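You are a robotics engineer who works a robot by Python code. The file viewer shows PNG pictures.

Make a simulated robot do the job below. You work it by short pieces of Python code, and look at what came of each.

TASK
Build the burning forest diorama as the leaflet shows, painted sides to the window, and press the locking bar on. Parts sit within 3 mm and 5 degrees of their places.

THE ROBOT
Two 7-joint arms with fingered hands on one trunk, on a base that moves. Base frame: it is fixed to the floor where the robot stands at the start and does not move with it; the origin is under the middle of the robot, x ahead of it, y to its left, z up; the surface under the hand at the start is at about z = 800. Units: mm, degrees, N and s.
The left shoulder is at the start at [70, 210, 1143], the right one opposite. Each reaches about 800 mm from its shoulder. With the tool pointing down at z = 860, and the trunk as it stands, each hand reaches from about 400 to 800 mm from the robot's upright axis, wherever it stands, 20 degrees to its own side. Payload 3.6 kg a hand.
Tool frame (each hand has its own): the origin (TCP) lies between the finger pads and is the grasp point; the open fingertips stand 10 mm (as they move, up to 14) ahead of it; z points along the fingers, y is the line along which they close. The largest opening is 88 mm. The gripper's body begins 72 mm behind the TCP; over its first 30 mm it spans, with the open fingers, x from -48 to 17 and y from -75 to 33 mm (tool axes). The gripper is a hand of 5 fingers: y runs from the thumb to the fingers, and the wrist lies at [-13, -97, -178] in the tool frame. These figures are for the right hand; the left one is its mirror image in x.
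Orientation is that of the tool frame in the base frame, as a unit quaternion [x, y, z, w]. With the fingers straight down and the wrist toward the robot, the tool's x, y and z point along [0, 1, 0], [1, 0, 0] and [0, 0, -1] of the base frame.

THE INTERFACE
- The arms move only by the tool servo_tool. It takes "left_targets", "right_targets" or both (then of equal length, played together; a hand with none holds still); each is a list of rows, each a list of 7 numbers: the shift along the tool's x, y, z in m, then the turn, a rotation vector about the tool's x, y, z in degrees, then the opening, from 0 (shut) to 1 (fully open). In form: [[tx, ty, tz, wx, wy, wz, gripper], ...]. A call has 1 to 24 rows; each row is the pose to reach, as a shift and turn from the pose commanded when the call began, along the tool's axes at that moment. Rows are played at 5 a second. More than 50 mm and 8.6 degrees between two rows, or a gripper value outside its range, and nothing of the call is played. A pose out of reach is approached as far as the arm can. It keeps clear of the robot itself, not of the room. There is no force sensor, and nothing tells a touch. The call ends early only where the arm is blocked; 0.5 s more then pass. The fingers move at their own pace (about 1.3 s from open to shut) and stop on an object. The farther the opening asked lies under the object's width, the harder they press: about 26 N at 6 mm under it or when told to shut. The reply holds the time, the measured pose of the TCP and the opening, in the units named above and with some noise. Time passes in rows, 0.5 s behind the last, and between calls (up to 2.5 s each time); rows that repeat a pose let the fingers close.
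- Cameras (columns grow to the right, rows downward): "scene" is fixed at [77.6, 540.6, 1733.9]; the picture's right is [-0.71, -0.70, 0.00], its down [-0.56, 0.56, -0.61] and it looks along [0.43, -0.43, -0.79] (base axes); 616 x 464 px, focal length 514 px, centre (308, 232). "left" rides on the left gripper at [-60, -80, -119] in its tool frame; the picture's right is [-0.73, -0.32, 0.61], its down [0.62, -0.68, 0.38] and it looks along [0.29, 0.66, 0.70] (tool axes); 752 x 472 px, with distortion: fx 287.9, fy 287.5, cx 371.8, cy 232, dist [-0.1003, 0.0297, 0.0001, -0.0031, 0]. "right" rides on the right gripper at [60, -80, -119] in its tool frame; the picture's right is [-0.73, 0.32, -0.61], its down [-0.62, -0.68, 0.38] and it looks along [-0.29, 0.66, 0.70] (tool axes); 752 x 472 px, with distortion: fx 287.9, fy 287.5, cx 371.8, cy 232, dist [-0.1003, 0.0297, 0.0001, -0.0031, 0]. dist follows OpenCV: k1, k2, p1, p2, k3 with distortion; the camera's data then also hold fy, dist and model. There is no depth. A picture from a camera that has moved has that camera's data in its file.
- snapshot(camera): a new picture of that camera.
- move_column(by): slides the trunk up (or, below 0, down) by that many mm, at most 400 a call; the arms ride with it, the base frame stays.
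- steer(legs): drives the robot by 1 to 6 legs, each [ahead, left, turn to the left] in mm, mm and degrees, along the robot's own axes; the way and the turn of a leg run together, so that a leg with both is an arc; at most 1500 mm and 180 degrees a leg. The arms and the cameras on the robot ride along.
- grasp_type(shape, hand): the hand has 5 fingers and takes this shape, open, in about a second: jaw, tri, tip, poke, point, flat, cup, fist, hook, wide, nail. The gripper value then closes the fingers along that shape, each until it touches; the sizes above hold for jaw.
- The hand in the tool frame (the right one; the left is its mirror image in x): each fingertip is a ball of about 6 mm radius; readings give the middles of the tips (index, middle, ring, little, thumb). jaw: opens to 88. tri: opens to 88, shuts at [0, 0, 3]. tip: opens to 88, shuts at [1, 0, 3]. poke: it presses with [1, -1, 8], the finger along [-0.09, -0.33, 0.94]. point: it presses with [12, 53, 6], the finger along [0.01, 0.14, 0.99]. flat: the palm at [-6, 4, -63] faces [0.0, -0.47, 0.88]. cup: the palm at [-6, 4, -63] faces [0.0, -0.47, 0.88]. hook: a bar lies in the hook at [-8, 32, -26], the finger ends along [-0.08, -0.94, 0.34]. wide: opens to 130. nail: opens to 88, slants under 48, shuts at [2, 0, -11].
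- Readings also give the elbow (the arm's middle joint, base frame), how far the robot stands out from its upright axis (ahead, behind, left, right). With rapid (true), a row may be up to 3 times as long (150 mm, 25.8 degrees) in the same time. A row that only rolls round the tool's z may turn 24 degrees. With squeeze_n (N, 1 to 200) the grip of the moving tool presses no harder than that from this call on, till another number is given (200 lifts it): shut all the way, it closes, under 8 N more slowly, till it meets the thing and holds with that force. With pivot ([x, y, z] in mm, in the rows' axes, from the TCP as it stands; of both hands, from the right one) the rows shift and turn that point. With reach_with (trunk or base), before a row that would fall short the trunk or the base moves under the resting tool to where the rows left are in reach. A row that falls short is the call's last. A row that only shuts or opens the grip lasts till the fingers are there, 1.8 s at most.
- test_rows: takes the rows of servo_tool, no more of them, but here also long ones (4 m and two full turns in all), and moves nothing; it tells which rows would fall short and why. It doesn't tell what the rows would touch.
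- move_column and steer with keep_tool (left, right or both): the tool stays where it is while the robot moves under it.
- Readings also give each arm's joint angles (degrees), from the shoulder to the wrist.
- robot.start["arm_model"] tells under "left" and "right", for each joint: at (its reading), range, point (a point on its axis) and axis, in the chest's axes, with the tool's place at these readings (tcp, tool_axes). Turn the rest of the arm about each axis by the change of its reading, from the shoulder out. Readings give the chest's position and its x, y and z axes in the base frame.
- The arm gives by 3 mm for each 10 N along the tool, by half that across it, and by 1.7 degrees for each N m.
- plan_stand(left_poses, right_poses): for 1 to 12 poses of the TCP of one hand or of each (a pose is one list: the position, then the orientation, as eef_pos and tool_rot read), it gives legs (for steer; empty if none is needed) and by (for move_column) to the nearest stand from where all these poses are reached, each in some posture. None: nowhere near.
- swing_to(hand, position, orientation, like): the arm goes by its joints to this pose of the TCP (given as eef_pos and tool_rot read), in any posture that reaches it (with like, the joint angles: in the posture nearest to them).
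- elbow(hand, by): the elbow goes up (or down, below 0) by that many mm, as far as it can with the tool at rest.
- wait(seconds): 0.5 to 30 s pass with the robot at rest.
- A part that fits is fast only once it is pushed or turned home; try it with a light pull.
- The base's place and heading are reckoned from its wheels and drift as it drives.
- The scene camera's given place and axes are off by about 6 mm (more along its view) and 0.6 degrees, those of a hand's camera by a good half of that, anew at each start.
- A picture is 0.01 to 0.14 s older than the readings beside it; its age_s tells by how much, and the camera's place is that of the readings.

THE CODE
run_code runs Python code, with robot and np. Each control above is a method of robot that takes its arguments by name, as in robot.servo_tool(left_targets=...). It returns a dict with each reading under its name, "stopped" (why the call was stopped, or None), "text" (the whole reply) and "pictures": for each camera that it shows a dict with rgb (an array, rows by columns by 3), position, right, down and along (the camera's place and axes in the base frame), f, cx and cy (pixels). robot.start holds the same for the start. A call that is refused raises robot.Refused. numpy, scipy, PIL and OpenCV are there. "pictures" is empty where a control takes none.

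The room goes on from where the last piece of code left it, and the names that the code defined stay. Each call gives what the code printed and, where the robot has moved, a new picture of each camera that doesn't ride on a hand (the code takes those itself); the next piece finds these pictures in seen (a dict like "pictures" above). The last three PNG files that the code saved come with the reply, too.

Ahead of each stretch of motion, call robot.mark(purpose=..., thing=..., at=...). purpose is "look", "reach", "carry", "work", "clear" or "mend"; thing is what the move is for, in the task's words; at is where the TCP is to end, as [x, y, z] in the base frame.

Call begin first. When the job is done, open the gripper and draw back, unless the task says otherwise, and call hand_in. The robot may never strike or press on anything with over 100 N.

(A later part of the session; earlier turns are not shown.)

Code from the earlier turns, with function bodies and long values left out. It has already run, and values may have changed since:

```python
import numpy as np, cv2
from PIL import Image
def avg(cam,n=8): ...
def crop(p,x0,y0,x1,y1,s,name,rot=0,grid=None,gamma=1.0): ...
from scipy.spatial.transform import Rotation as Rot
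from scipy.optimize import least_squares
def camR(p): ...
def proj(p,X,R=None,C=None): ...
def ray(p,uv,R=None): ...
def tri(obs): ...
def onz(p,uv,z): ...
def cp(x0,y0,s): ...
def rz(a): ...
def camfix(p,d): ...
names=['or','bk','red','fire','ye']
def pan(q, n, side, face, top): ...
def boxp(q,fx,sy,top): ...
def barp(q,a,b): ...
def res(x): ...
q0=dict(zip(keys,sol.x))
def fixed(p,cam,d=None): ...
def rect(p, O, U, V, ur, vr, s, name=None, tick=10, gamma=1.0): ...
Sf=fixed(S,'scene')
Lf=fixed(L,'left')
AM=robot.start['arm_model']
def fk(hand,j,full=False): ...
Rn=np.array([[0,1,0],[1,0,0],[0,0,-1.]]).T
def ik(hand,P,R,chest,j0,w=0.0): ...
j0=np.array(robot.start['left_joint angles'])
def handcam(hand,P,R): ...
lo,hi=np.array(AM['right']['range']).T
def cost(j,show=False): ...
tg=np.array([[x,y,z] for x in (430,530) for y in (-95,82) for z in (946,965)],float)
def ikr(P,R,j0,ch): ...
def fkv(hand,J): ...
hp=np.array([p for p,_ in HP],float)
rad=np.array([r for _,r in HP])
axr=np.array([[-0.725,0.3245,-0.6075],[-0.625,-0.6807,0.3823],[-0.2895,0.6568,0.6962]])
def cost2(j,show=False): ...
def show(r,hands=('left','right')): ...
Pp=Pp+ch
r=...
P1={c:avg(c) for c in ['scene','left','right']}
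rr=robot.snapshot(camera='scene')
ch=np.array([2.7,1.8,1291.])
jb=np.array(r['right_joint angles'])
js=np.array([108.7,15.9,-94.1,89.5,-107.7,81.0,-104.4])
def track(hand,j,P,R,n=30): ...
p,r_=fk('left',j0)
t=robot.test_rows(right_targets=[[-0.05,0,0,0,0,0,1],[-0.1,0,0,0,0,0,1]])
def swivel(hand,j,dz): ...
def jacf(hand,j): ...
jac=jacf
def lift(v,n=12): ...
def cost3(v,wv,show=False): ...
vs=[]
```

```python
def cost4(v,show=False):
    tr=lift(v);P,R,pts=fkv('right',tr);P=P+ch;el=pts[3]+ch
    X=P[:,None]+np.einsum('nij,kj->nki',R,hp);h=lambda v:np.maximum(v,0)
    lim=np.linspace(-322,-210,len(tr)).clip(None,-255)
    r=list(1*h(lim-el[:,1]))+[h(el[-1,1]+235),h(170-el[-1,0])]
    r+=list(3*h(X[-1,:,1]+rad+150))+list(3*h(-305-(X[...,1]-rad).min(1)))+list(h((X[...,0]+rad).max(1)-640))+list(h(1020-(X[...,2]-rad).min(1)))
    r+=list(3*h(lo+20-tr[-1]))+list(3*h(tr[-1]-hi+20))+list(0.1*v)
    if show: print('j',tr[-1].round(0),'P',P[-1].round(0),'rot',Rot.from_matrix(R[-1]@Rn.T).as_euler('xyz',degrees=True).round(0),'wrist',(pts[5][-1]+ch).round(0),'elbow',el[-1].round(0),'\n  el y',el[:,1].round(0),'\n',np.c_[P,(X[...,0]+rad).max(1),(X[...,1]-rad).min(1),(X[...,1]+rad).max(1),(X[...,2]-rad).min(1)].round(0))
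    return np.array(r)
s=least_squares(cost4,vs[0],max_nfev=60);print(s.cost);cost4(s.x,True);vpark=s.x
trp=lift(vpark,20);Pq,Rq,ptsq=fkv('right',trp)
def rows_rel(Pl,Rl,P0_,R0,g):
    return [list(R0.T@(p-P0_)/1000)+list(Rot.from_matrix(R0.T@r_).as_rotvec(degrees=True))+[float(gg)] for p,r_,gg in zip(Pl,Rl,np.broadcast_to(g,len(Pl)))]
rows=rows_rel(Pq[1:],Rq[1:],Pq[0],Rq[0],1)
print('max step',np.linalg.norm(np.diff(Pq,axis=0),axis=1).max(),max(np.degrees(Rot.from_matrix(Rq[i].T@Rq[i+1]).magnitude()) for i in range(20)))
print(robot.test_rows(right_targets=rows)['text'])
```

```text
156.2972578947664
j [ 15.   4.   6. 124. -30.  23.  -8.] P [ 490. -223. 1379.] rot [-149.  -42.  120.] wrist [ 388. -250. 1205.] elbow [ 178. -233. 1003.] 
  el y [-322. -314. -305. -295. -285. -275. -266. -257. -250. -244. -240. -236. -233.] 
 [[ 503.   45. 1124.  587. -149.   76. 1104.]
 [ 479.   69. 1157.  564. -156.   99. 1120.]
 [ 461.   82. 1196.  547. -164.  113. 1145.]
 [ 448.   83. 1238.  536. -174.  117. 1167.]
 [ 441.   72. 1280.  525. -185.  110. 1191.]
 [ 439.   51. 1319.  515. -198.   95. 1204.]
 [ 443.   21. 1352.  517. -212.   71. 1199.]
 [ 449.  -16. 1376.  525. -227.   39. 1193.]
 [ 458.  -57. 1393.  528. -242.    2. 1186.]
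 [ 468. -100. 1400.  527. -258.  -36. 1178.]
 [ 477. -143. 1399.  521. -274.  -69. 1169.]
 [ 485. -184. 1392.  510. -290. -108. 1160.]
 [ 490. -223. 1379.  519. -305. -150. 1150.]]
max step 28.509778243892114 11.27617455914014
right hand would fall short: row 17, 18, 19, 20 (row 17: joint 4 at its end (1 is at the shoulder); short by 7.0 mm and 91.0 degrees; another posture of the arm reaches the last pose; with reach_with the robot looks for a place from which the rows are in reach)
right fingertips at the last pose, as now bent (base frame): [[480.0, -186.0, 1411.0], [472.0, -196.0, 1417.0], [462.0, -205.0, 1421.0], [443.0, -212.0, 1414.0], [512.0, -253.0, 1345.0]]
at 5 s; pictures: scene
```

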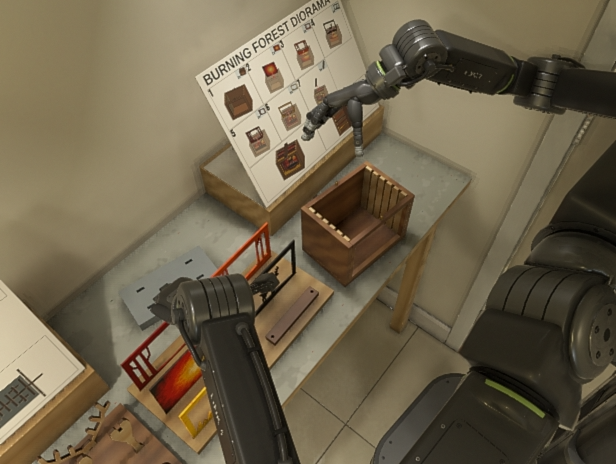

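```python
jl=np.array(r['left_joint angles'])
def simroute(j,route,verbose=True):
    allj=[]
    for n,P,y in route:
        tr=track('left',j,np.array(P,float)-ch,rz(y)@Rn,12);j=tr[-1];allj+=list(tr)
        m=np.minimum(tr-lo,hi-tr).min()
        if verbose: print('  ',n,j.round(0),'margin',round(m),'elb',(fk('left',j,True)[2][3]+ch).round(0))
    return np.array(allj)
route=[('fire',[472,426,931],7.5),('up',[472,426,1100],7.5),('over1',[516,-8,1100],-2.2),('in1',[516,-8,950],-2.2),('out',[516,-8,1000],-2.2),('or+',[565,237,990],7.5),('or',[565,237,931],7.5),('up',[565,237,1100],7.5),('over2',[497,-8,1100],-2.2),('in',[497,-8,950],-2.2),('ye+',[404,417,990],7.5),('ye',[404,417,931],7.5),('up',[404,417,1100],7.5),('over5',[440,-5,1100],-2.2),('in5',[440,-5,950],-2.2),('bar+',[437,221,990],7.5),('bar',[437,221,830],7.5),('bar+',[437,221,990],7.5),('put',[478,-7,950],-92)]
print('as is');_=simroute(jl,route[:5])
for dz in (20,50,90):
    j1=swivel('left',jl,dz);print('elbow up',dz,j1.round(0));_=simroute(j1,route[:5])
print('other branch');JL=simroute(np.array([30,85,-55,106,45,-40,50.]),route)
```

```text
as is
   fire [-67. 107.  25. 104.  32. -26.  81.] margin -1 elb [ 174.  500. 1308.]
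   up [ -4. 100.  -6. 114.  70. -47.  43.] margin 5 elb [ 102.  513. 1341.]
   over1 [-60. 169.  53. 107.  70. -55. 102.] margin -22 elb [ 342.  245. 1431.]
   in1 [-79. 175.  45.  98.  48. -53. 117.] margin -28 elb [ 376.  216. 1329.]
   out [-72. 173.  48. 103.  55. -53. 113.] margin -28 elb [ 368.  225. 1367.]
elbow up 20 [-48.  79.  45. 124.  64. -58.  30.]
   fire [-71. 105.  31. 104.  35. -27.  76.] margin -5 elb [ 166.  503. 1299.]
   up [-37.  89.  35. 114.  67. -57.  38.] margin 0 elb [  96.  517. 1288.]
   over1 [-64. 166.  58. 107.  67. -60. 100.] margin -19 elb [ 350.  259. 1411.]
   in1 [-83. 172.  50.  98.  47. -56. 113.] margin -25 elb [ 377.  231. 1313.]
   out [-76. 170.  52. 103.  53. -57. 110.] margin -25 elb [ 371.  240. 1349.]
elbow up 50 [-79.  82.  72. 124.  65. -53.  34.]
   fire [-93. 100.  59. 104.  40. -31.  65.] margin -27 elb [ 146.  508. 1273.]
   up [-74.  90.  71. 114.  67. -57.  38.] margin -25 elb [  97.  517. 1290.]
   over1 [-81. 160.  77. 107.  58. -76.  91.] margin -15 elb [ 365.  290. 1333.]
   in1 [-96. 164.  67.  98.  40. -68.  99.] margin -30 elb [ 369.  271. 1247.]
   out [-91. 162.  70. 103.  45. -71.  97.] margin -30 elb [ 370.  279. 1277.]
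elbow up 90 [-134.   81.  122.  124.   66.  -45.   38.]
   fire [-142.   99.  113.  104.   43.  -37.   54.] margin -76 elb [ 126.  509. 1239.]
   up [-128.   89.  125.  114.   67.  -57.   39.] margin -75 elb [  97.  517. 1292.]
   over1 [-112.  162.  112.  107.   37.  -99.   70.] margin -61 elb [ 353.  280. 1191.]
   in1 [-125.  161.  101.   98.   22.  -82.   74.] margin -59 elb [ 320.  283. 1127.]
   out [-121.  161.  104.  103.   27.  -88.   73.] margin -58 elb [ 331.  285. 1147.]
other branch
   fire [ 29.  80. -56. 104.  43. -38.  51.] margin 38 elb [ 122.  508. 1232.]
   up [ 42.  91. -45. 114.  67. -56.  39.] margin 25 elb [  97.  517. 1293.]
   over1 [  64.   16.  -64.  107.   33. -102.   66.] margin -21 elb [ 347.  271. 1171.]
   in1 [ 51.  18. -74.  98.  19. -84.  70.] margin -19 elb [ 309.  279. 1110.]
   out [ 55.  18. -71. 103.  24. -90.  69.] margin -9 elb [ 322.  280. 1128.]
   or+ [ 50.  50. -60. 103.  35. -72.  58.] margin -8 elb [ 246.  429. 1165.]
   or [ 46.  48. -63.  97.  30. -64.  60.] margin 10 elb [ 241.  419. 1143.]
   up [ 61.  51. -55. 108.  46. -85.  54.] margin -4 elb [ 264.  434. 1205.]
   over2 [  66.   18.  -67.  111.   35. -102.   72.] margin -21 elb [ 349.  280. 1182.]
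   in [ 53.  20. -78. 102.  21. -85.  75.] margin -20 elb [ 313.  287. 1119.]
   ye+ [ 43.  97. -72. 123.  42. -38.  61.] margin -4 elb [  69.  518. 1306.]
   ye [ 39.  91. -77. 117.  28. -34.  71.] margin 22 elb [  90.  518. 1278.]
   up [ 49. 105. -59. 128.  67. -48.  46.] margin 16 elb [  37.  513. 1341.]
   over5 [  65.   19.  -69.  123.   36. -110.   79.] margin -29 elb [ 345.  285. 1174.]
   in5 [ 52.  22. -83. 114.  18. -92.  82.] margin -28 elb [ 305.  301. 1114.]
   bar+ [ 51.  64. -74. 132.  29. -77.  79.] margin -11 elb [ 197.  475. 1198.]
   bar [ 37.  54. -82. 110.   7. -61.  87.] margin 5 elb [ 195.  443. 1132.]
   bar+ [ 51.  64. -74. 132.  29. -77.  79.] margin 4 elb [ 197.  475. 1198.]
   put [ 67.  28. -88.  88.  94. -50. -41.] margin 8 elb [ 333.  328. 1183.]
at 5 s; pictures: none, as the robot has not moved
```

```python
routeR=[('fire+',[472,426,1000],7.5),('fire',[472,426,931],7.5),('up',[472,426,1095],7.5),('over1',[516,-8,1095],-2.2),('in1',[516,-8,950],-2.2),('or+',[565,237,990],7.5),('or',[565,237,931],7.5),('up',[565,237,1095],7.5),('over2',[497,-8,1095],-2.2),('in',[497,-8,950],-2.2),('red+',[539,435,990],7.5),('red',[539,435,931],7.5),('up',[539,435,1095],7.5),('over4',[459,-6,1095],-2.2),('in',[459,-6,950],-2.2),('ye+',[404,417,990],7.5),('ye',[404,417,931],7.5),('up',[404,417,1095],7.5),('over5',[440,-5,1095],-2.2),('in5',[440,-5,950],-2.2),('bar+',[437,221,990],7.5),('bar',[437,221,830],7.5),('bar+',[437,221,990],7.5),('put',[478,-7,950],87.8)]
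def ikbest(hand,P,R,j0):
    mid=(lo+hi)/2;half=(hi-lo)/2
    def f(j):
        p,r_=fk(hand,j);return np.r_[p-P,Rot.from_matrix(r_.T@R).as_rotvec(degrees=True)*5,((j-mid)/half)**6]
    s=least_squares(f,np.clip(j0,lo+.1,hi-.1),bounds=(lo,hi),max_nfev=60);return s.x,np.linalg.norm(s.fun[:6]),np.min(np.minimum(s.x-lo,hi-s.x))
sel=[routeR[i] for i in (1,2,3,4,6,11,16,17,18,19,21,23)]
for B in [(0,400,0),(-30,420,0),(-40,400,8),(-40,350,15),(-60,450,6)]:
    print(B);Rb0=rz(B[2])
    for n,P,y in sel:
        Pl=Rb0.T@(np.array(P,float)-[B[0],B[1],0])-ch
        j,e,m=ikbest('right',Pl,rz(y-B[2])@Rn,[70,40,-90,105,-130,55,-105]);print('   ',n,j.round(0),round(e),round(m),end=';\n' if B==(-40,400,8) else ';' ) if B==(-40,400,8) else print('  ',n,round(e),round(m),end=';')
    print()
```

```text
(0, 400, 0)
   fire 0 17;   up 0 19;   over1 0 25;   in1 0 37;   or 0 22;   red 0 23;   ye 0 12;   up 0 16;   over5 0 22;   in5 0 26;   bar 16 0;   put 83 0;
(-30, 420, 0)
   fire 0 20;   up 0 19;   over1 0 19;   in1 0 30;   or 0 28;   red 0 26;   ye 0 14;   up 0 18;   over5 0 24;   in5 0 34;   bar 3 0;   put 69 0;
(-40, 400, 8)
    fire [  87.   22. -122.  103. -143.   63.  -74.] 0 18;
    up [ 114.   24. -121.  114. -118.   64.  -80.] 0 17;
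    over1 [  82.   89.  -85.  102. -108.   54. -150.] 0 22;
    in1 [  69.   82.  -96.   94. -123.   32. -137.] 0 35;
    or [  74.   51. -102.   94. -140.   47. -112.] 0 24;
    red [  83.   20. -115.   87. -138.   57.  -88.] 0 24;
    ye [  93.   19. -130.  117. -146.   69.  -58.] 0 12;
    up [ 122.   22. -125.  128. -119.   65.  -66.] 0 16;
    over5 [  54.  104.  -63.  118. -109.   47. -143.] 0 26;
    in5 [  52.   93.  -85.  110. -137.   30. -123.] 0 27;
    bar [  10.   50.  -43.  107. -164.   54. -128.] 10 0;
    put [  74.   49. -147.   25. -164.  -81. -133.] 68 0;

(-40, 350, 15)
   fire 0 16;   up 0 16;   over1 0 30;   in1 0 29;   or 0 20;   red 0 22;   ye 0 11;   up 0 15;   over5 0 16;   in5 0 16;   bar 22 0;   put 81 0;
(-60, 450, 6)
   fire 0 19;   up 0 18;   over1 0 9;   in1 0 16;   or 0 32;   red 0 26;   ye 0 13;   up 0 16;   over5 0 15;   in5 0 28;   bar 0 3;   put 58 0;
at 5 s; pictures: none, as the robot has not moved
```

```python
routeR[-1]=('put',[478,-7,950],-92.2)
def loc(P,y,B,dz=0):
    return rz(B[2]).T@(np.array(P,float)-[B[0],B[1],0])-[0,0,dz], rz(y-B[2])@Rn
def simR(j,B,dz=0,verbose=True):
    ms=[]
    for n,P,y in routeR:
        Pl,Rl=loc(P,y,B,dz);tr=track('right',j,Pl-ch,Rl,8);j=tr[-1];m=np.minimum(tr-lo,hi-tr).min();ms.append(round(m))
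        if verbose: print('  ',n,j.round(0),'margin',round(m),'elb',(fk('right',j,True)[2][3]+ch+[B[0],B[1],0]).round(0))
    return ms
B=(-40,440,0)
print(simR(jb,B))
for dzz in (60,120,180):
    print(dzz,simR(swivel('right',jb,dzz),B,verbose=False))
Pc=np.array(r['right_eef_pos']);Rc_=Rot.from_quat(r['right_tool_rot']).as_matrix()
for part in (routeR[:10],):
    ps=[loc(P,y,B) for n,P,y in part]
    print(robot.test_rows(right_targets=rows_rel([p for p,_ in ps],[q for _,q in ps],Pc,Rc_,1))['text'])
```

```text
fire+ [  56.   24.  -71.  107. -153.   86. -115.] margin -5 elb [ 276.  130. 1135.]
   fire [  50.   24.  -75.  100. -159.   77. -114.] margin -4 elb [ 259.  133. 1110.]
   up [  64.   23.  -65.  111. -143.   97. -117.] margin -16 elb [ 300.  136. 1176.]
   over1 [  53.   73.  -47.   91. -111.   62. -162.] margin -13 elb [ 131.  -57. 1240.]
   in1 [  40.   67.  -53.   82. -118.   43. -161.] margin 10 elb [ 135.  -43. 1195.]
   or+ [  52.   42.  -58.   92. -138.   65. -143.] margin 15 elb [ 232.   42. 1154.]
   or [  48.   40.  -59.   86. -142.   57. -143.] margin 17 elb [ 226.   53. 1132.]
   up [  62.   43.  -54.   97. -130.   77. -144.] margin 4 elb [ 250.   37. 1194.]
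   over2 [  49.   77.  -45.   96. -110.   61. -160.] margin 5 elb [ 112.  -64. 1247.]
   in [  36.   70.  -51.   87. -119.   42. -158.] margin 12 elb [ 119.  -52. 1202.]
   red+ [  54.   16.  -63.   89. -155.   79. -127.] margin 2 elb [ 282.  170. 1125.]
   red [  50.   15.  -66.   83. -159.   71. -126.] margin 3 elb [ 269.  176. 1105.]
   up [  63.   15.  -58.   93. -147.   91. -129.] margin -10 elb [ 307.  173. 1169.]
   over4 [  33.   84.  -32.  104. -108.   57. -157.] margin -11 elb [  75.  -74. 1266.]
   in [  22.   76.  -40.   96. -122.   40. -153.] margin 16 elb [  86.  -63. 1213.]
   ye+ [  37.   23.  -60.  121. -166.   97. -121.] margin -16 elb [ 219.  132. 1068.]
   ye [  33.   24.  -64.  115. -171.   87. -120.] margin -14 elb [ 198.  127. 1054.]
   up [  48.   18.  -52.  126. -155.  113. -123.] margin -32 elb [ 264.  157. 1104.]
   over5 [  -0.   79.    6.  108. -112.   64. -159.] margin -30 elb [  59.  -71. 1233.]
   in5 [  -2.   65.   -6.  100. -127.   51. -162.] margin 10 elb [  53.  -47. 1158.]
   bar+ [  18.   45.  -26.  123. -149.   79. -146.] margin 2 elb [ 123.   20. 1085.]
   bar [   8.   38.  -33.  102. -162.   54. -148.] margin 2 elb [  90.   53. 1046.]
   bar+ [  18.   45.  -26.  123. -149.   79. -146.] margin 2 elb [ 123.   21. 1085.]
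   put [  29.   32.  -13.   82. -183.  108.  -92.] margin -27 elb [ 182.   73. 1074.]
[-5, -4, -16, -13, 10, 15, 17, 4, 5, 12, 2, 3, -10, -11, 16, -16, -14, -32, -30, 10, 2, 2, 2, -27]
60 [2, 3, -7, -4, 13, 22, 26, 14, 14, 15, 9, 10, -1, -1, 18, -9, -8, -21, -17, 19, 16, 1, 3, -20]
120 [10, 11, 4, 6, 15, 27, 31, 23, 15, 16, 17, 18, 9, 9, 18, -1, -1, -9, -6, 19, 21, -1, 1, -12]
180 [19, 19, 15, 15, 16, 18, 26, 26, 16, 17, 19, 25, 18, 18, 19, 5, 5, 0, 3, 19, 21, -3, -1, -6]
every row is in reach
right fingertips at the last pose, as now bent (base frame): [[584.0, -446.0, 948.0], [585.0, -460.0, 947.0], [584.0, -474.0, 950.0], [581.0, -487.0, 966.0], [485.0, -447.0, 949.0]]
at 5 s; pictures: scene
```

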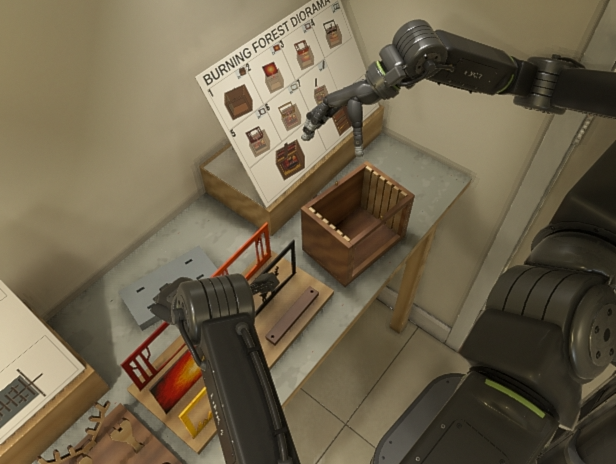

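```python
B=(-40,430,0)
for part in (routeR[10:20],routeR[18:]):
    ps=[loc(P,y,B) for n,P,y in part]
    print(robot.test_rows(right_targets=rows_rel([p for p,_ in ps],[q for _,q in ps],Pc,Rc_,1))['text'].split('\n')[0])
def height(p,uvb,uvt,z=830):
    Bp=onz(p,uvb,z);v=ray(p,uvt);t=(Bp-p['position'])[:2]@v[:2]/(v[:2]@v[:2]);return Bp,p['position']+t*v
print(height(Lf,(352,422),(261,417)),height(Lf,(394,390),(316,400)),height(Lf,(324,442),(288,465)))
R1f=fixed(P1['right'],'right')
print(height(R1f,(134,233),(66,164)),height(R1f,(97,202),(0,118)),height(R1f,(104,258),(0,168)))
print('table far left',onz(R1f,(0,187),802),'counter',onz(R1f,(25,32),900),'base front',onz(Sf,(400,405),150),onz(Sf,(430,376),150))
crop(P1['right'],0,0,260,300,5,'a.png',grid=20)
crop(P1['left'],0,0,752,472,2,'b.png')
```

```text
every row is in reach
every row is in reach
(array([431.43, 650.93, 830.  ]), array([446.45, 646.11, 980.7 ])) (array([440.75, 567.21, 830.  ]), array([433.92, 569.77, 971.86])) (array([425.67, 712.25, 830.  ]), array([407.67, 715.03, 897.93]))
(array([445.83, 562.09, 830.  ]), array([439.67, 562.06, 996.54])) (array([433.27, 714.3 , 830.  ]), array([ 420.34,  713.9 , 1022.7 ])) (array([383.15, 544.69, 830.  ]), array([ 386.43,  545.03, 1026.88]))
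table far left [311.68 986.51 802.  ] counter [ 648.99 1854.98  900.  ] base front [249.91 -30.32 150.  ] [ 240.05 -169.56  150.  ]
at 5 s; pictures: scene, a.png, b.png
```

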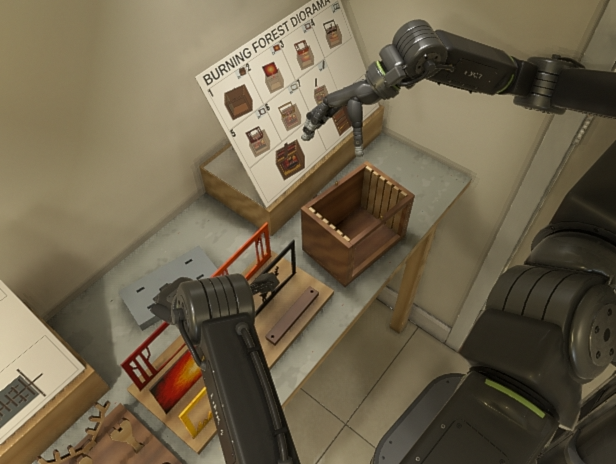

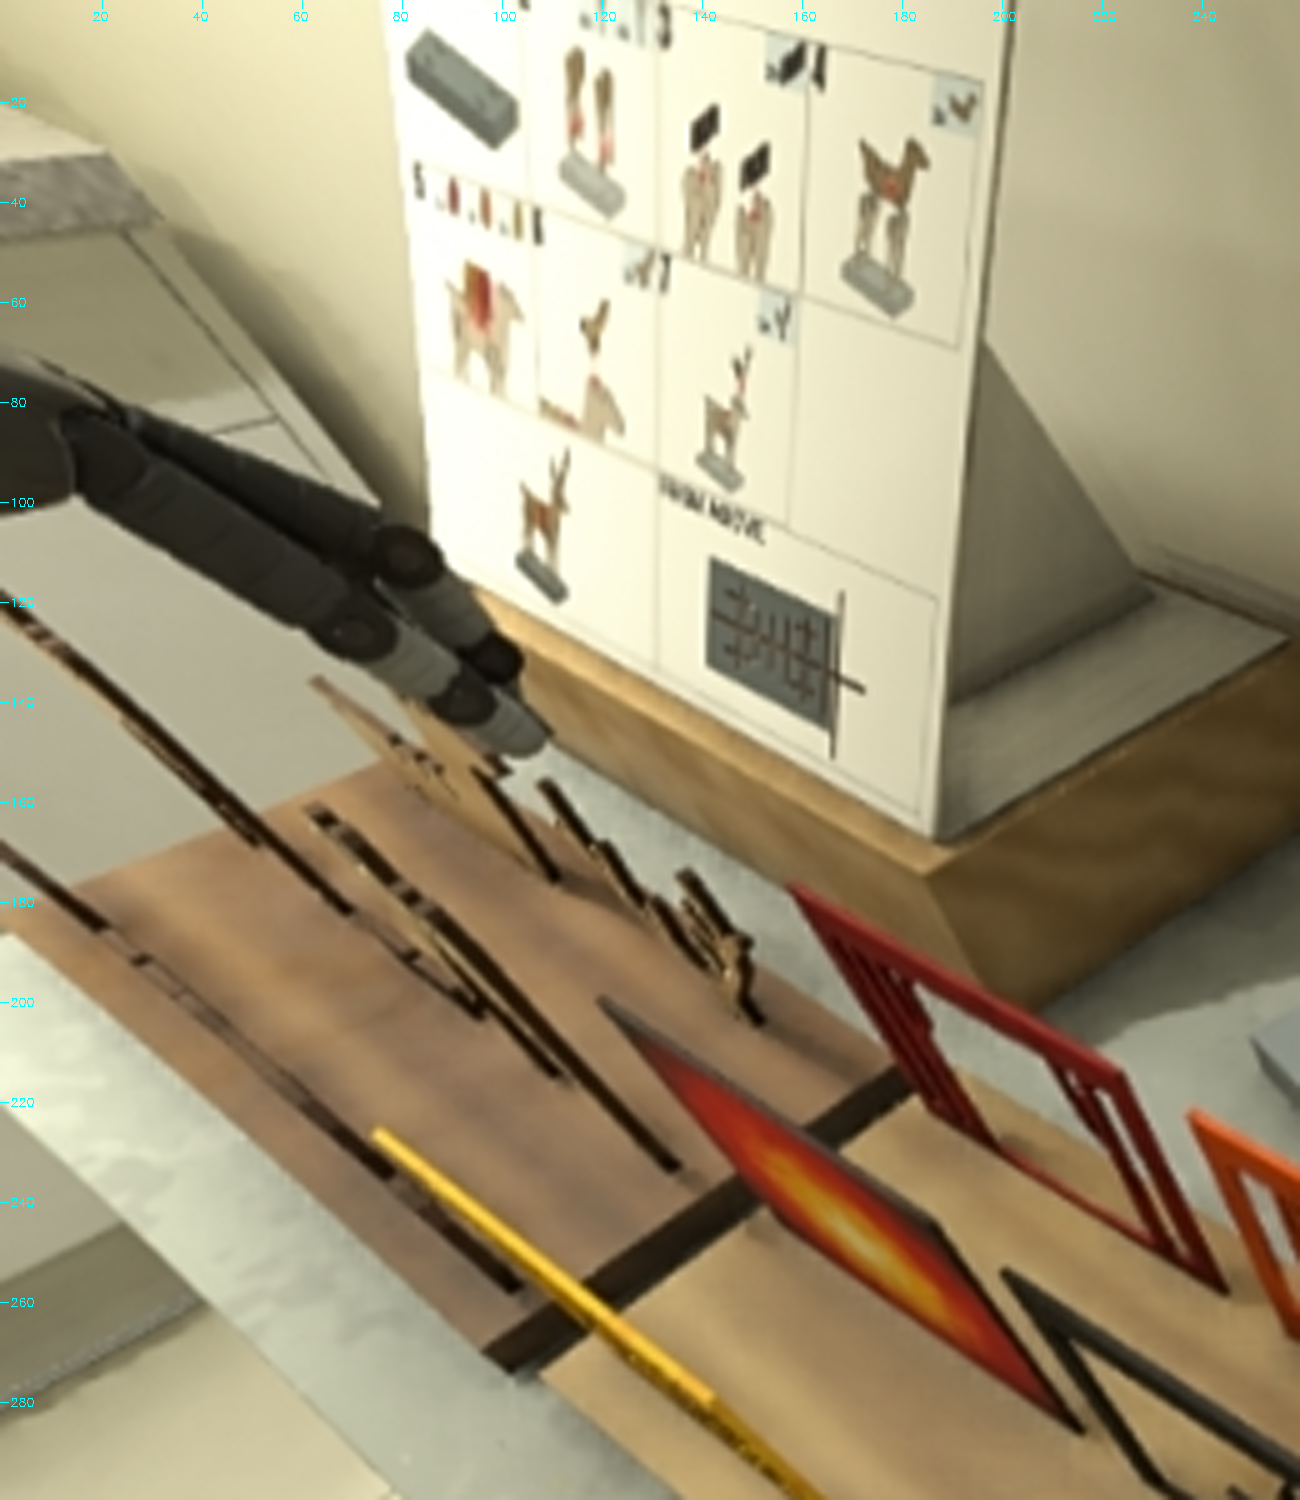

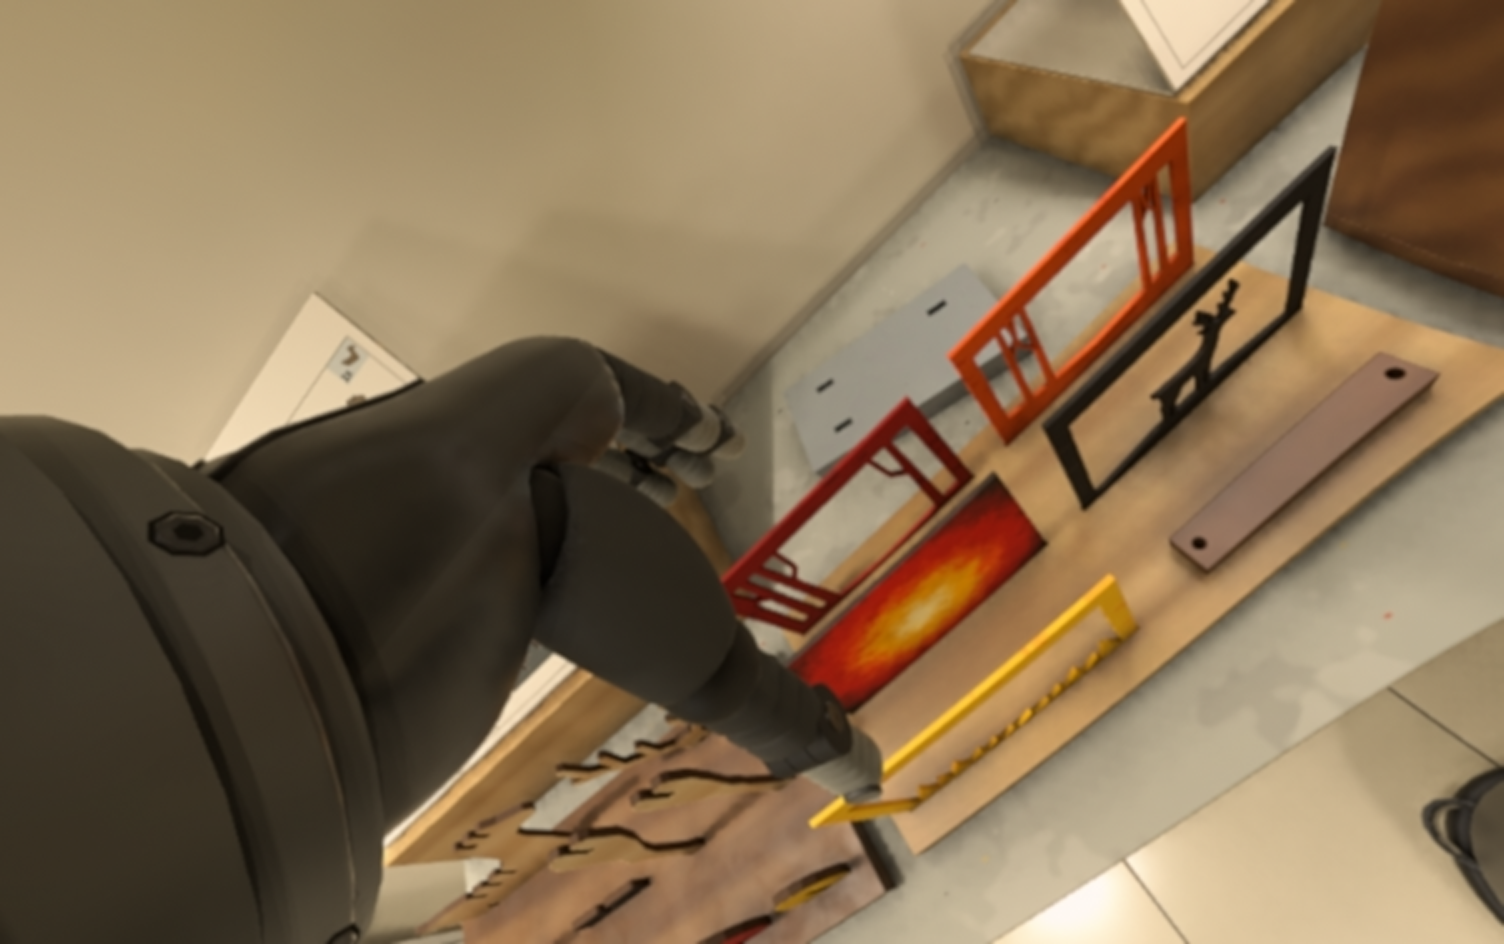

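```python
robot.mark(purpose='mend',thing='right elbow off the wall; stand for the fire panel',at=[467,479,1120])
r=robot.steer(legs=[[-40,430,0]]);show(r)
P2={c:avg(c) for c in ['scene','left','right']}
crop(P2['right'],0,0,752,472,2,'a.png');crop(P2['scene'],185,0,395,215,6,'b.png',rot=-30);crop(P2['left'],0,0,752,472,2,'c.png')
```

```text
t 8.5 stopped None chest [-38.9, 422.6, 1291.8] base [-41.9, 419.8, 0.0] out [578.0, 267.0, 582.0, 393.0]
  left [386.1, 826.9, 1073.9] [0.   0.16 0.32] open 87.7 j [-36.3, 75.7, 36.1, 123.7, 63.3, -62.1, 28.1] elb [10.1, 932.9, 1230.1]
  right [465.3, 469.1, 1121.3] [36.08  2.16 18.67] open 87.7 j [54.9, 25.5, -51.7, 107.3, -122.4, 69.1, -121.1] elb [275.0, 101.1, 1143.1]
at 9 s; pictures: scene, a.png, b.png, c.png
```

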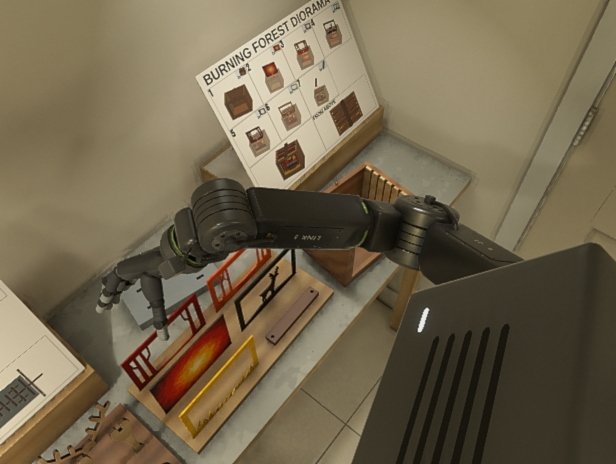

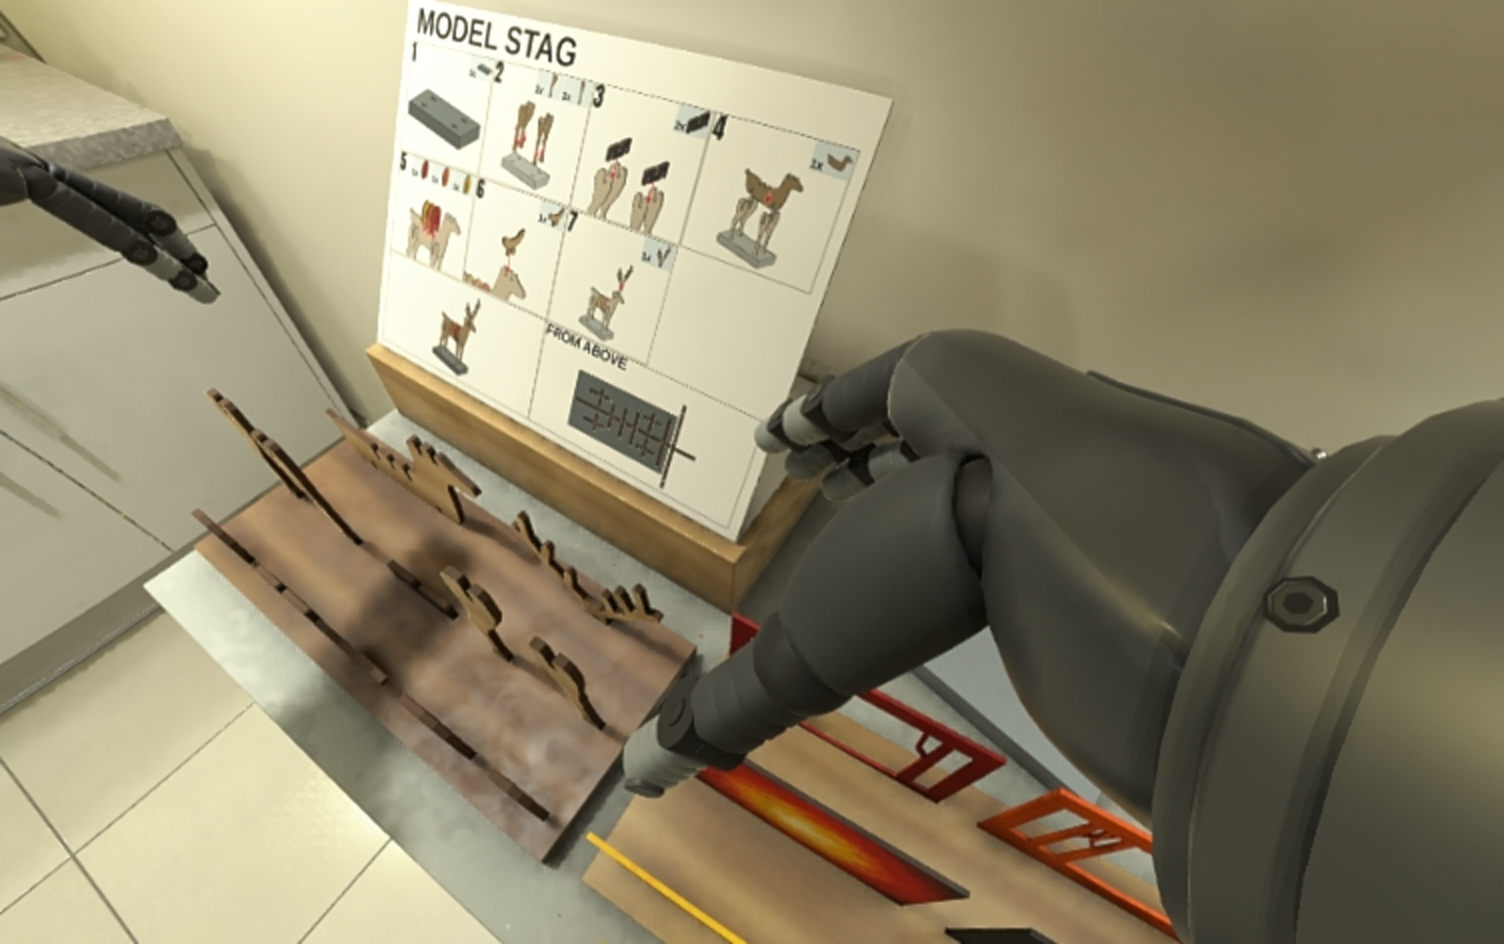

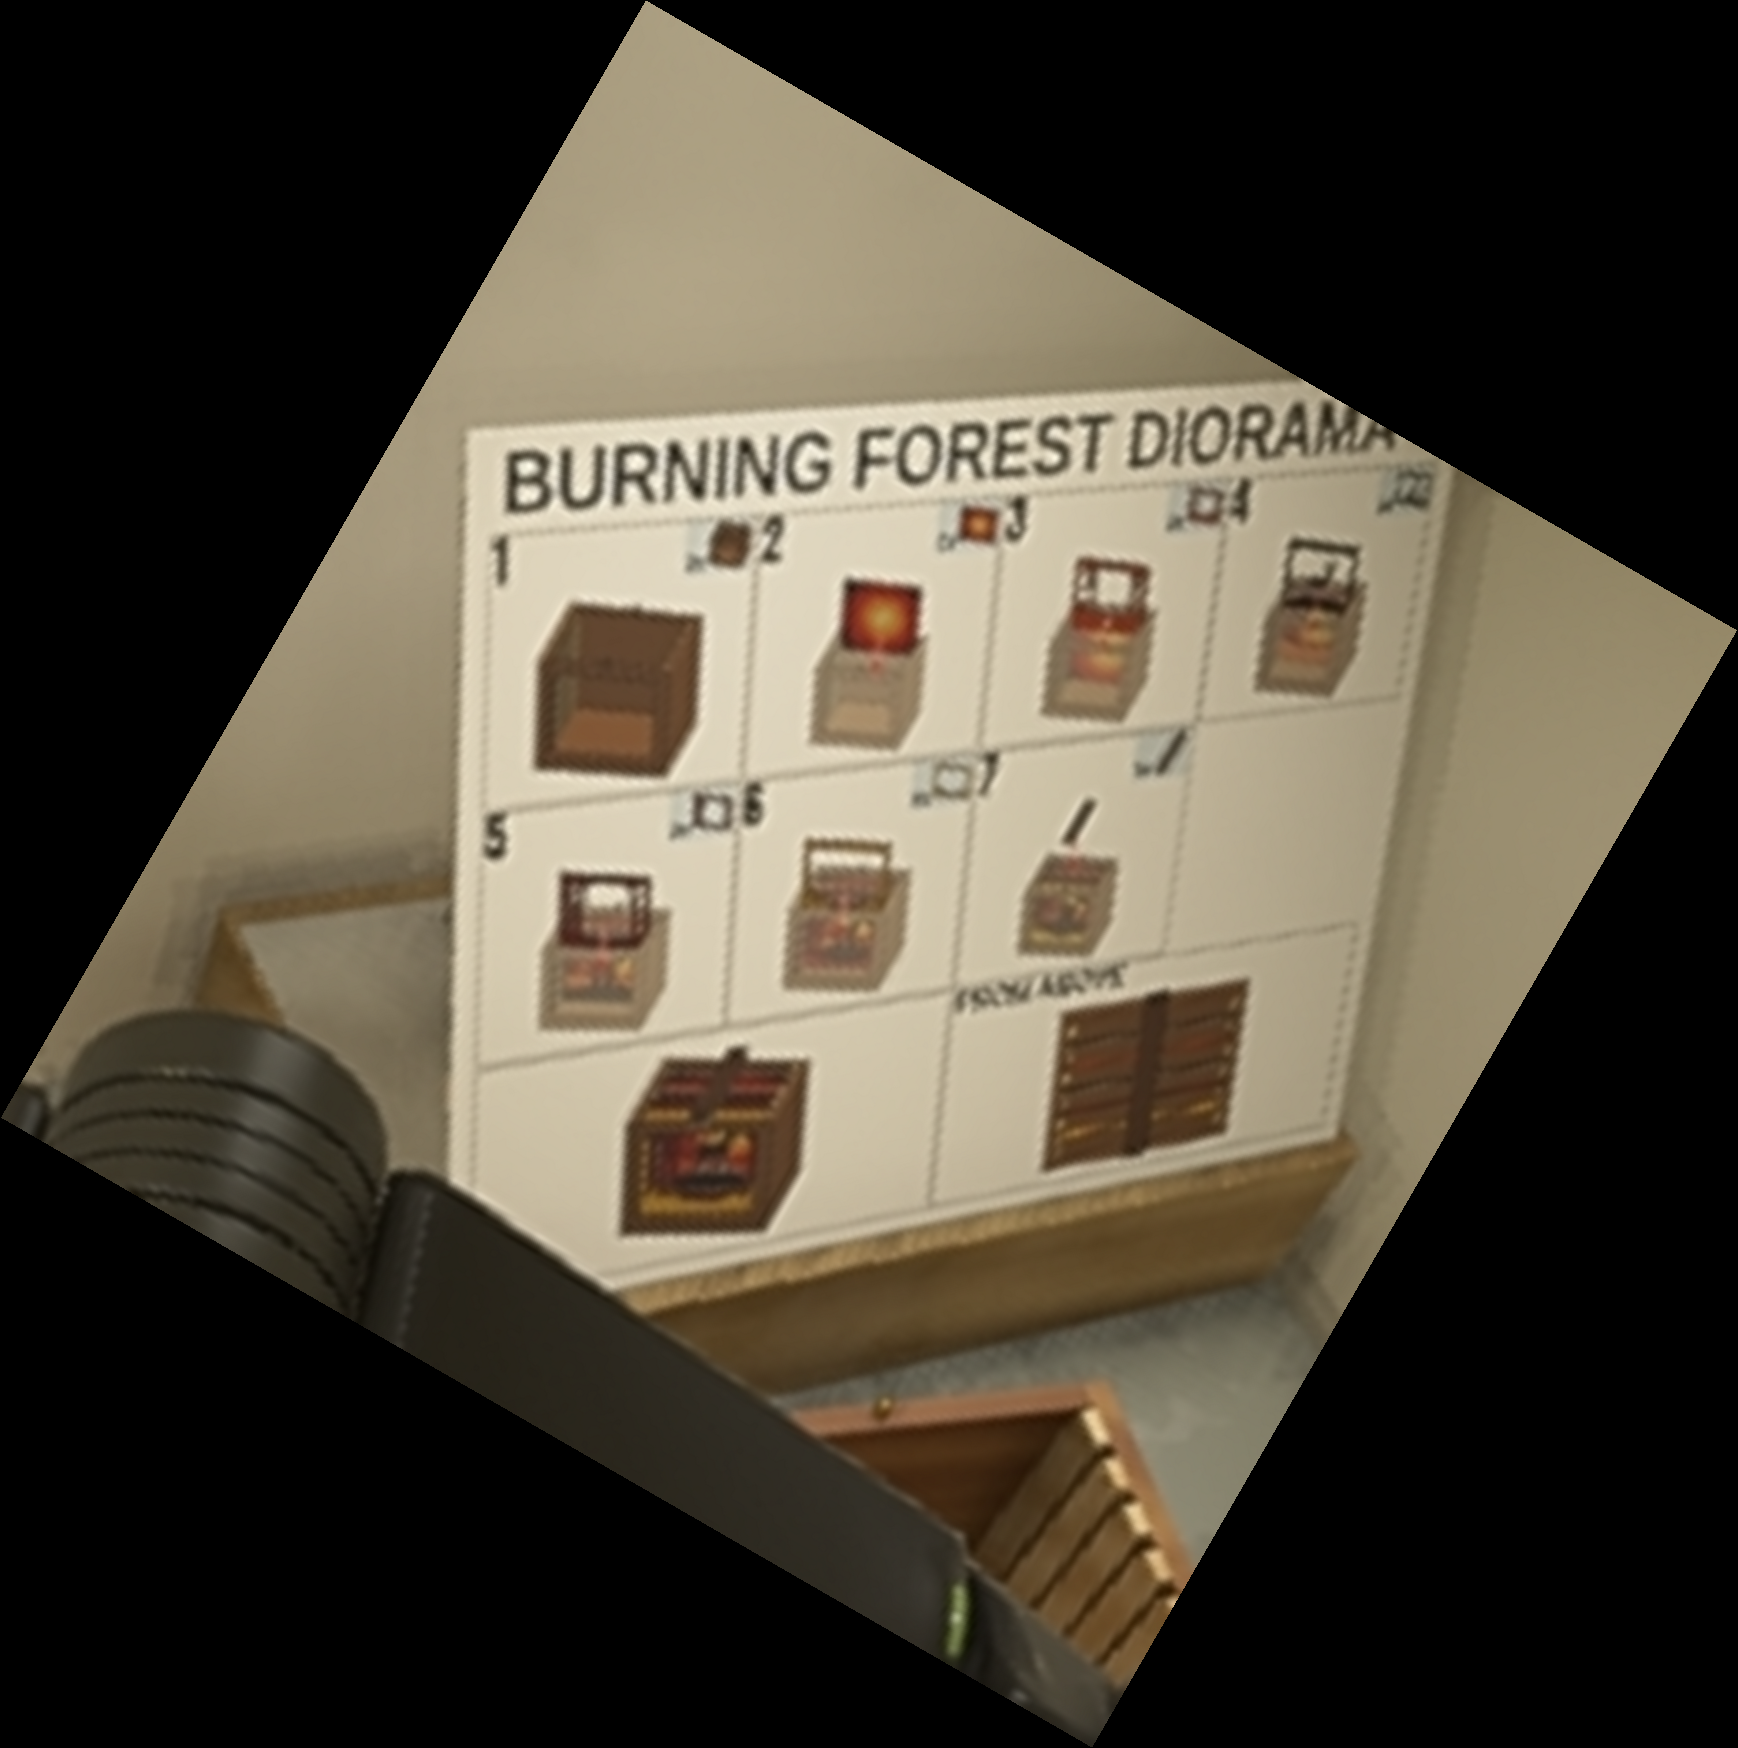

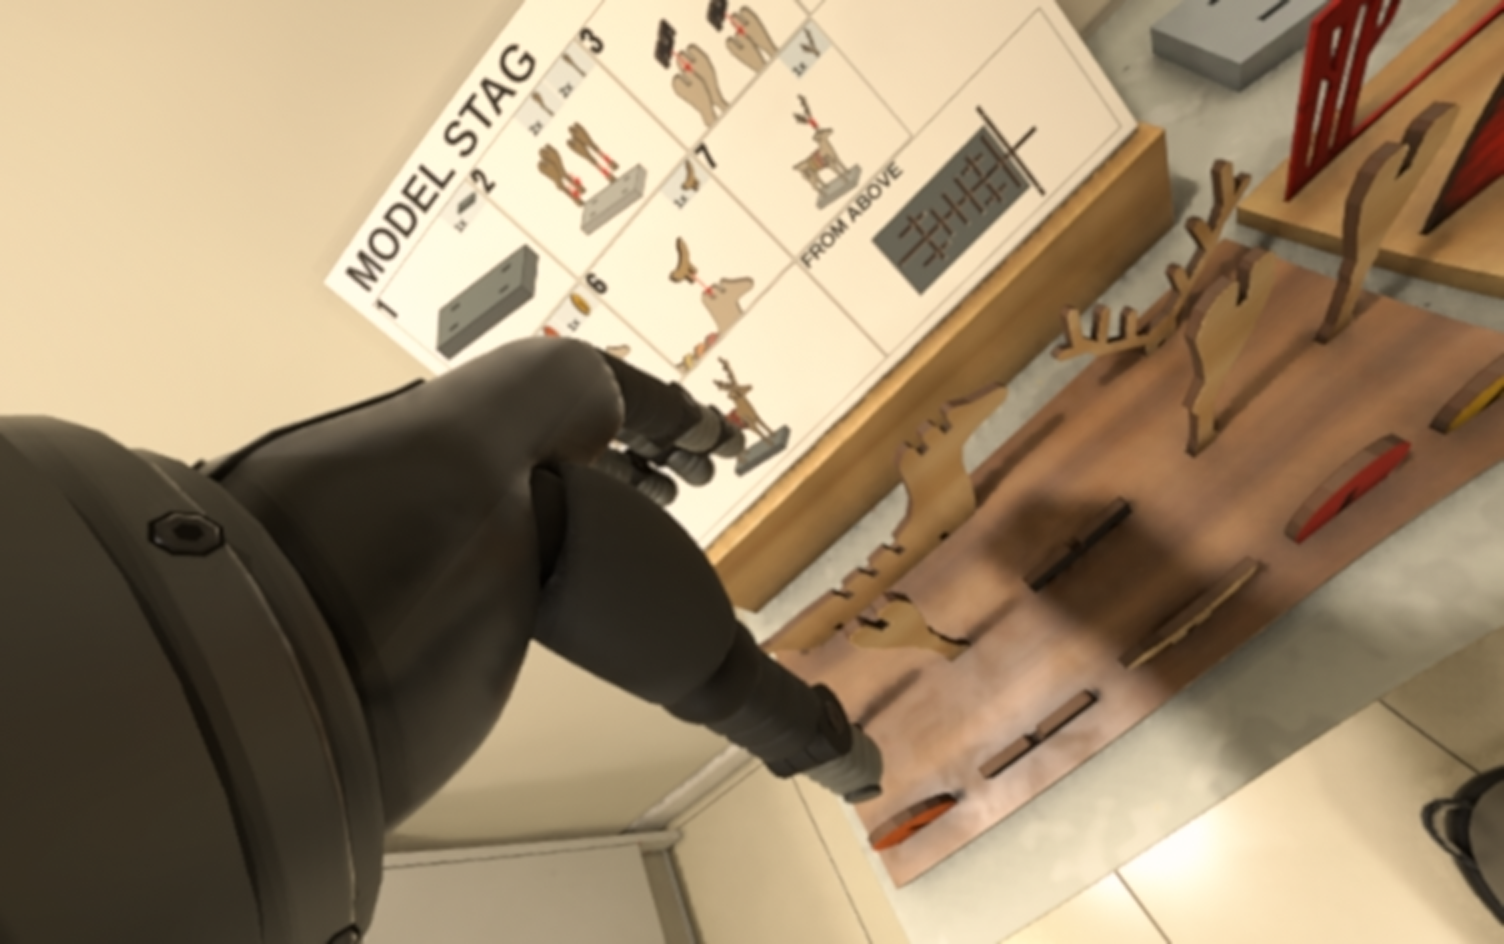

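```python
ps=[robot.snapshot(camera='right')['pictures']['right'] for i in range(12)]
print(np.std([p['position'] for p in ps],0),np.degrees(np.std([p['along'] for p in ps],0)),ps[0]['position'],ps[1]['position'])
def panel_edges(c,yaw,W=170,T=3,zt=935.4,zb=818.8):
    R=rz(yaw);f=lambda a,b,z:np.array([c[0],c[1],z])+R@np.array([a*T/2,b*W/2,0])
    return [(f(-1,1,zt),f(-1,-1,zt)),(f(1,1,zt),f(1,-1,zt)),(f(-1,1,zt),f(-1,1,zb)),(f(-1,-1,zt),f(-1,-1,zb)),(f(-1,1,zb),f(-1,-1,zb))]
def overlay(p,segs,box,s,name,gamma=1.0,pts=None):
    x0,y0,x1,y1=box;a=p['rgb'][y0:y1,x0:x1]
    if gamma!=1.0: a=(255*(a/255.)**gamma).astype(np.uint8)
    im=cv2.resize(a,None,fx=s,fy=s,interpolation=cv2.INTER_CUBIC)
    for sg in segs:
        A,B_=sg[:2];X=A+np.linspace(0,1,24)[:,None]*(B_-A)
        D=(X-p['position'])@camR(p);X=X[(D[:,2]>5)&(np.hypot(D[:,0],D[:,1])<1.8*D[:,2])]
        if len(X)<2: continue
        uv=(proj(p,X)-[x0,y0]+0.5)*s-0.5
        cv2.polylines(im,[(uv*16).round().astype(np.int32)],False,(0,255,255),1,cv2.LINE_AA,4)
    if pts is not None:
        for uv in pts: cv2.circle(im,tuple((((uv-[x0,y0]+0.5)*s-0.5)*16).round().astype(int)),20,(255,0,255),-1,cv2.LINE_AA,4)
    if name: Image.fromarray(im).save(name)
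    return im
segs=sum([panel_edges((q0[n+'_x'],q0[n+'_y']),q0['ryaw']) for n in names],[])
overlay(fixed(P2['right'],'right'),segs,(280,290,600,472),4,'a.png')
ch=np.array(r['chest position']);jb=np.array(r['right_joint angles'])
Pg=np.array([471.6,426.2,985]);Rg=rz(7.5)@Rn
jg,e,m=ikbest('right',Pg-ch,Rg,[87,22,-122,103,-143,63,-74]);print(jg.round(0),e,m)
for jt in (jg,swivel('right',jg,-80),swivel('right',jg,60)):
    tr=jb+np.linspace(0,1,8)[:,None]*(jt-jb);P,R,pts=fkv('right',tr);X=P[:,None]+ch+np.einsum('nij,kj->nki',R,hp)
    print(jt.round(0),(P+ch).round(0).tolist(),(X[...,2]-rad).min(1).round())
```

```text
[0. 0. 0.] [0. 0. 0.] [ 402.5  424.5 1256.3] [ 402.5  424.5 1256.3]
[  94.   17. -119.  103. -135.   62.  -81.] 0.0021508555897853223 19.454419472623627
[  94.   17. -119.  103. -135.   62.  -81.] [[463.0, 466.0, 1124.0], [451.0, 488.0, 1107.0], [441.0, 502.0, 1086.0], [436.0, 507.0, 1063.0], [436.0, 501.0, 1040.0], [441.0, 486.0, 1017.0], [454.0, 460.0, 998.0], [472.0, 426.0, 985.0]] [1104. 1088. 1070. 1048. 1024. 1001.  983.  972.]
[  76.   22.  -98.  103. -143.   74.  -96.] [[463.0, 466.0, 1124.0], [459.0, 473.0, 1102.0], [456.0, 476.0, 1080.0], [455.0, 474.0, 1058.0], [456.0, 468.0, 1037.0], [459.0, 458.0, 1017.0], [464.0, 444.0, 1000.0], [472.0, 426.0, 985.0]] [1104. 1084. 1064. 1042. 1021. 1002.  986.  972.]
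[ 106.    8. -134.  103. -130.   50.  -68.] [[463.0, 466.0, 1124.0], [442.0, 506.0, 1112.0], [423.0, 532.0, 1093.0], [411.0, 543.0, 1067.0], [408.0, 537.0, 1038.0], [417.0, 515.0, 1011.0], [439.0, 478.0, 991.0], [472.0, 426.0, 985.0]] [1104. 1093. 1075. 1051. 1022.  995.  976.  972.]
at 9 s; pictures: a.png
```

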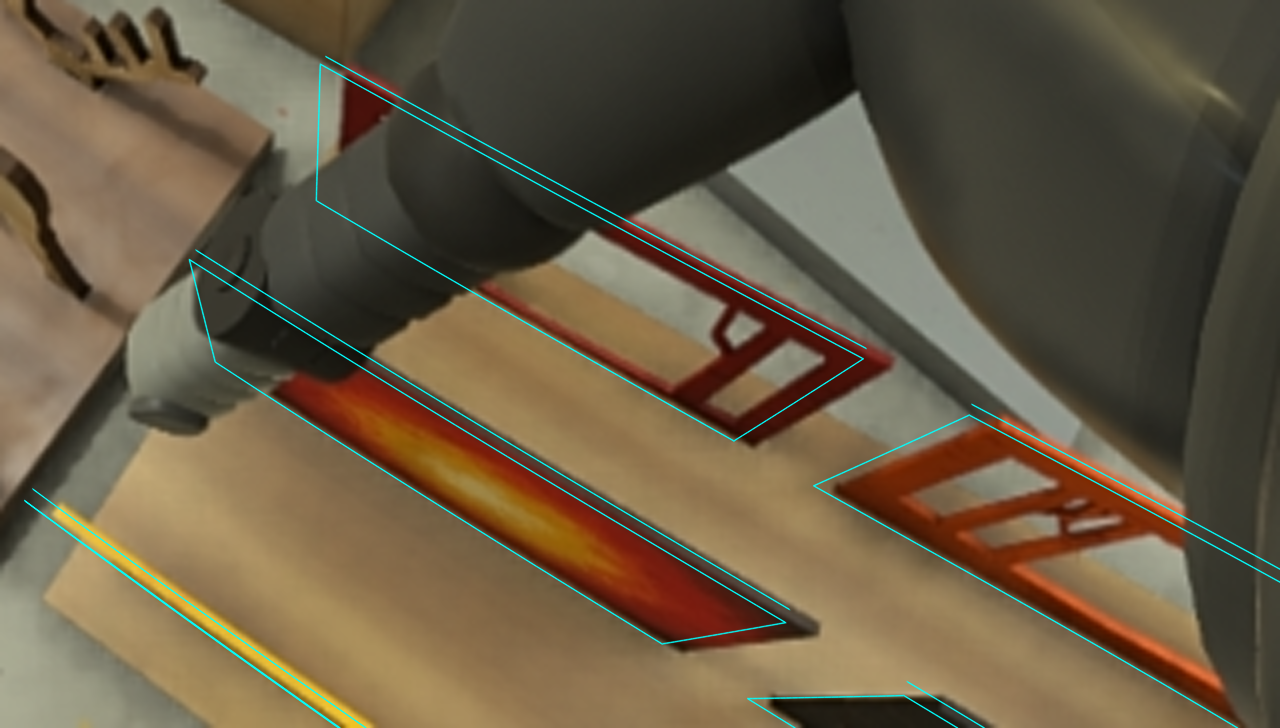

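```python
Pg=np.array([474.,419.5,988]);Rg=rz(7.5)@Rn
robot.mark(purpose='reach',thing='fire panel',at=Pg.tolist())
r=robot.swing_to(hand='right',position=Pg.tolist(),orientation=Rot.from_matrix(Rg).as_quat().tolist(),like=[88,19,-112,103,-138,66,-86]);show(r,['right'])
LOG={}
def shot(name,r,cam='right'):
    a=robot.snapshot(camera=cam)['pictures'][cam];b=robot.snapshot(camera=cam)['pictures'][cam]
    p=avg(cam,6) if (a['rgb']!=b['rgb']).any() else dict(a)
    p['tcp']=np.array(r['right_eef_pos']);p['Rt']=Rot.from_quat(r['right_tool_rot']).as_matrix();p['tips']=np.array(r['right_fingertips']);p['open']=r['right_opening'];p['j']=np.array(r['right_joint angles'])
    LOG[name]=p;return p
p=shot('pre_fire',r);print('rgbf' in p, p['position'],p['tcp']+p['Rt']@[60,-80,-119])
segs=sum([panel_edges((q0[n+'_x']+2,q0[n+'_y']-7),q0['ryaw']) for n in names],[])
overlay(fixed(p,'right'),segs,(0,0,752,472),2,'a.png')
```

```text
t 11.2 stopped None chest [-38.1, 421.7, 1293.2] base [-41.9, 419.8, 0.0] out [580.0, 267.0, 583.0, 362.0]
  right [473.3, 418.7, 987.3] [ 0.08 -0.09  7.7 ] open 87.7 j [88.5, 21.6, -111.6, 104.9, -137.7, 65.8, -86.3] elb [324.4, 125.5, 1275.8]
True [ 386.6  468.2 1106.5] [ 385.82  467.26 1106.26]
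at 11 s; pictures: scene, a.png
```

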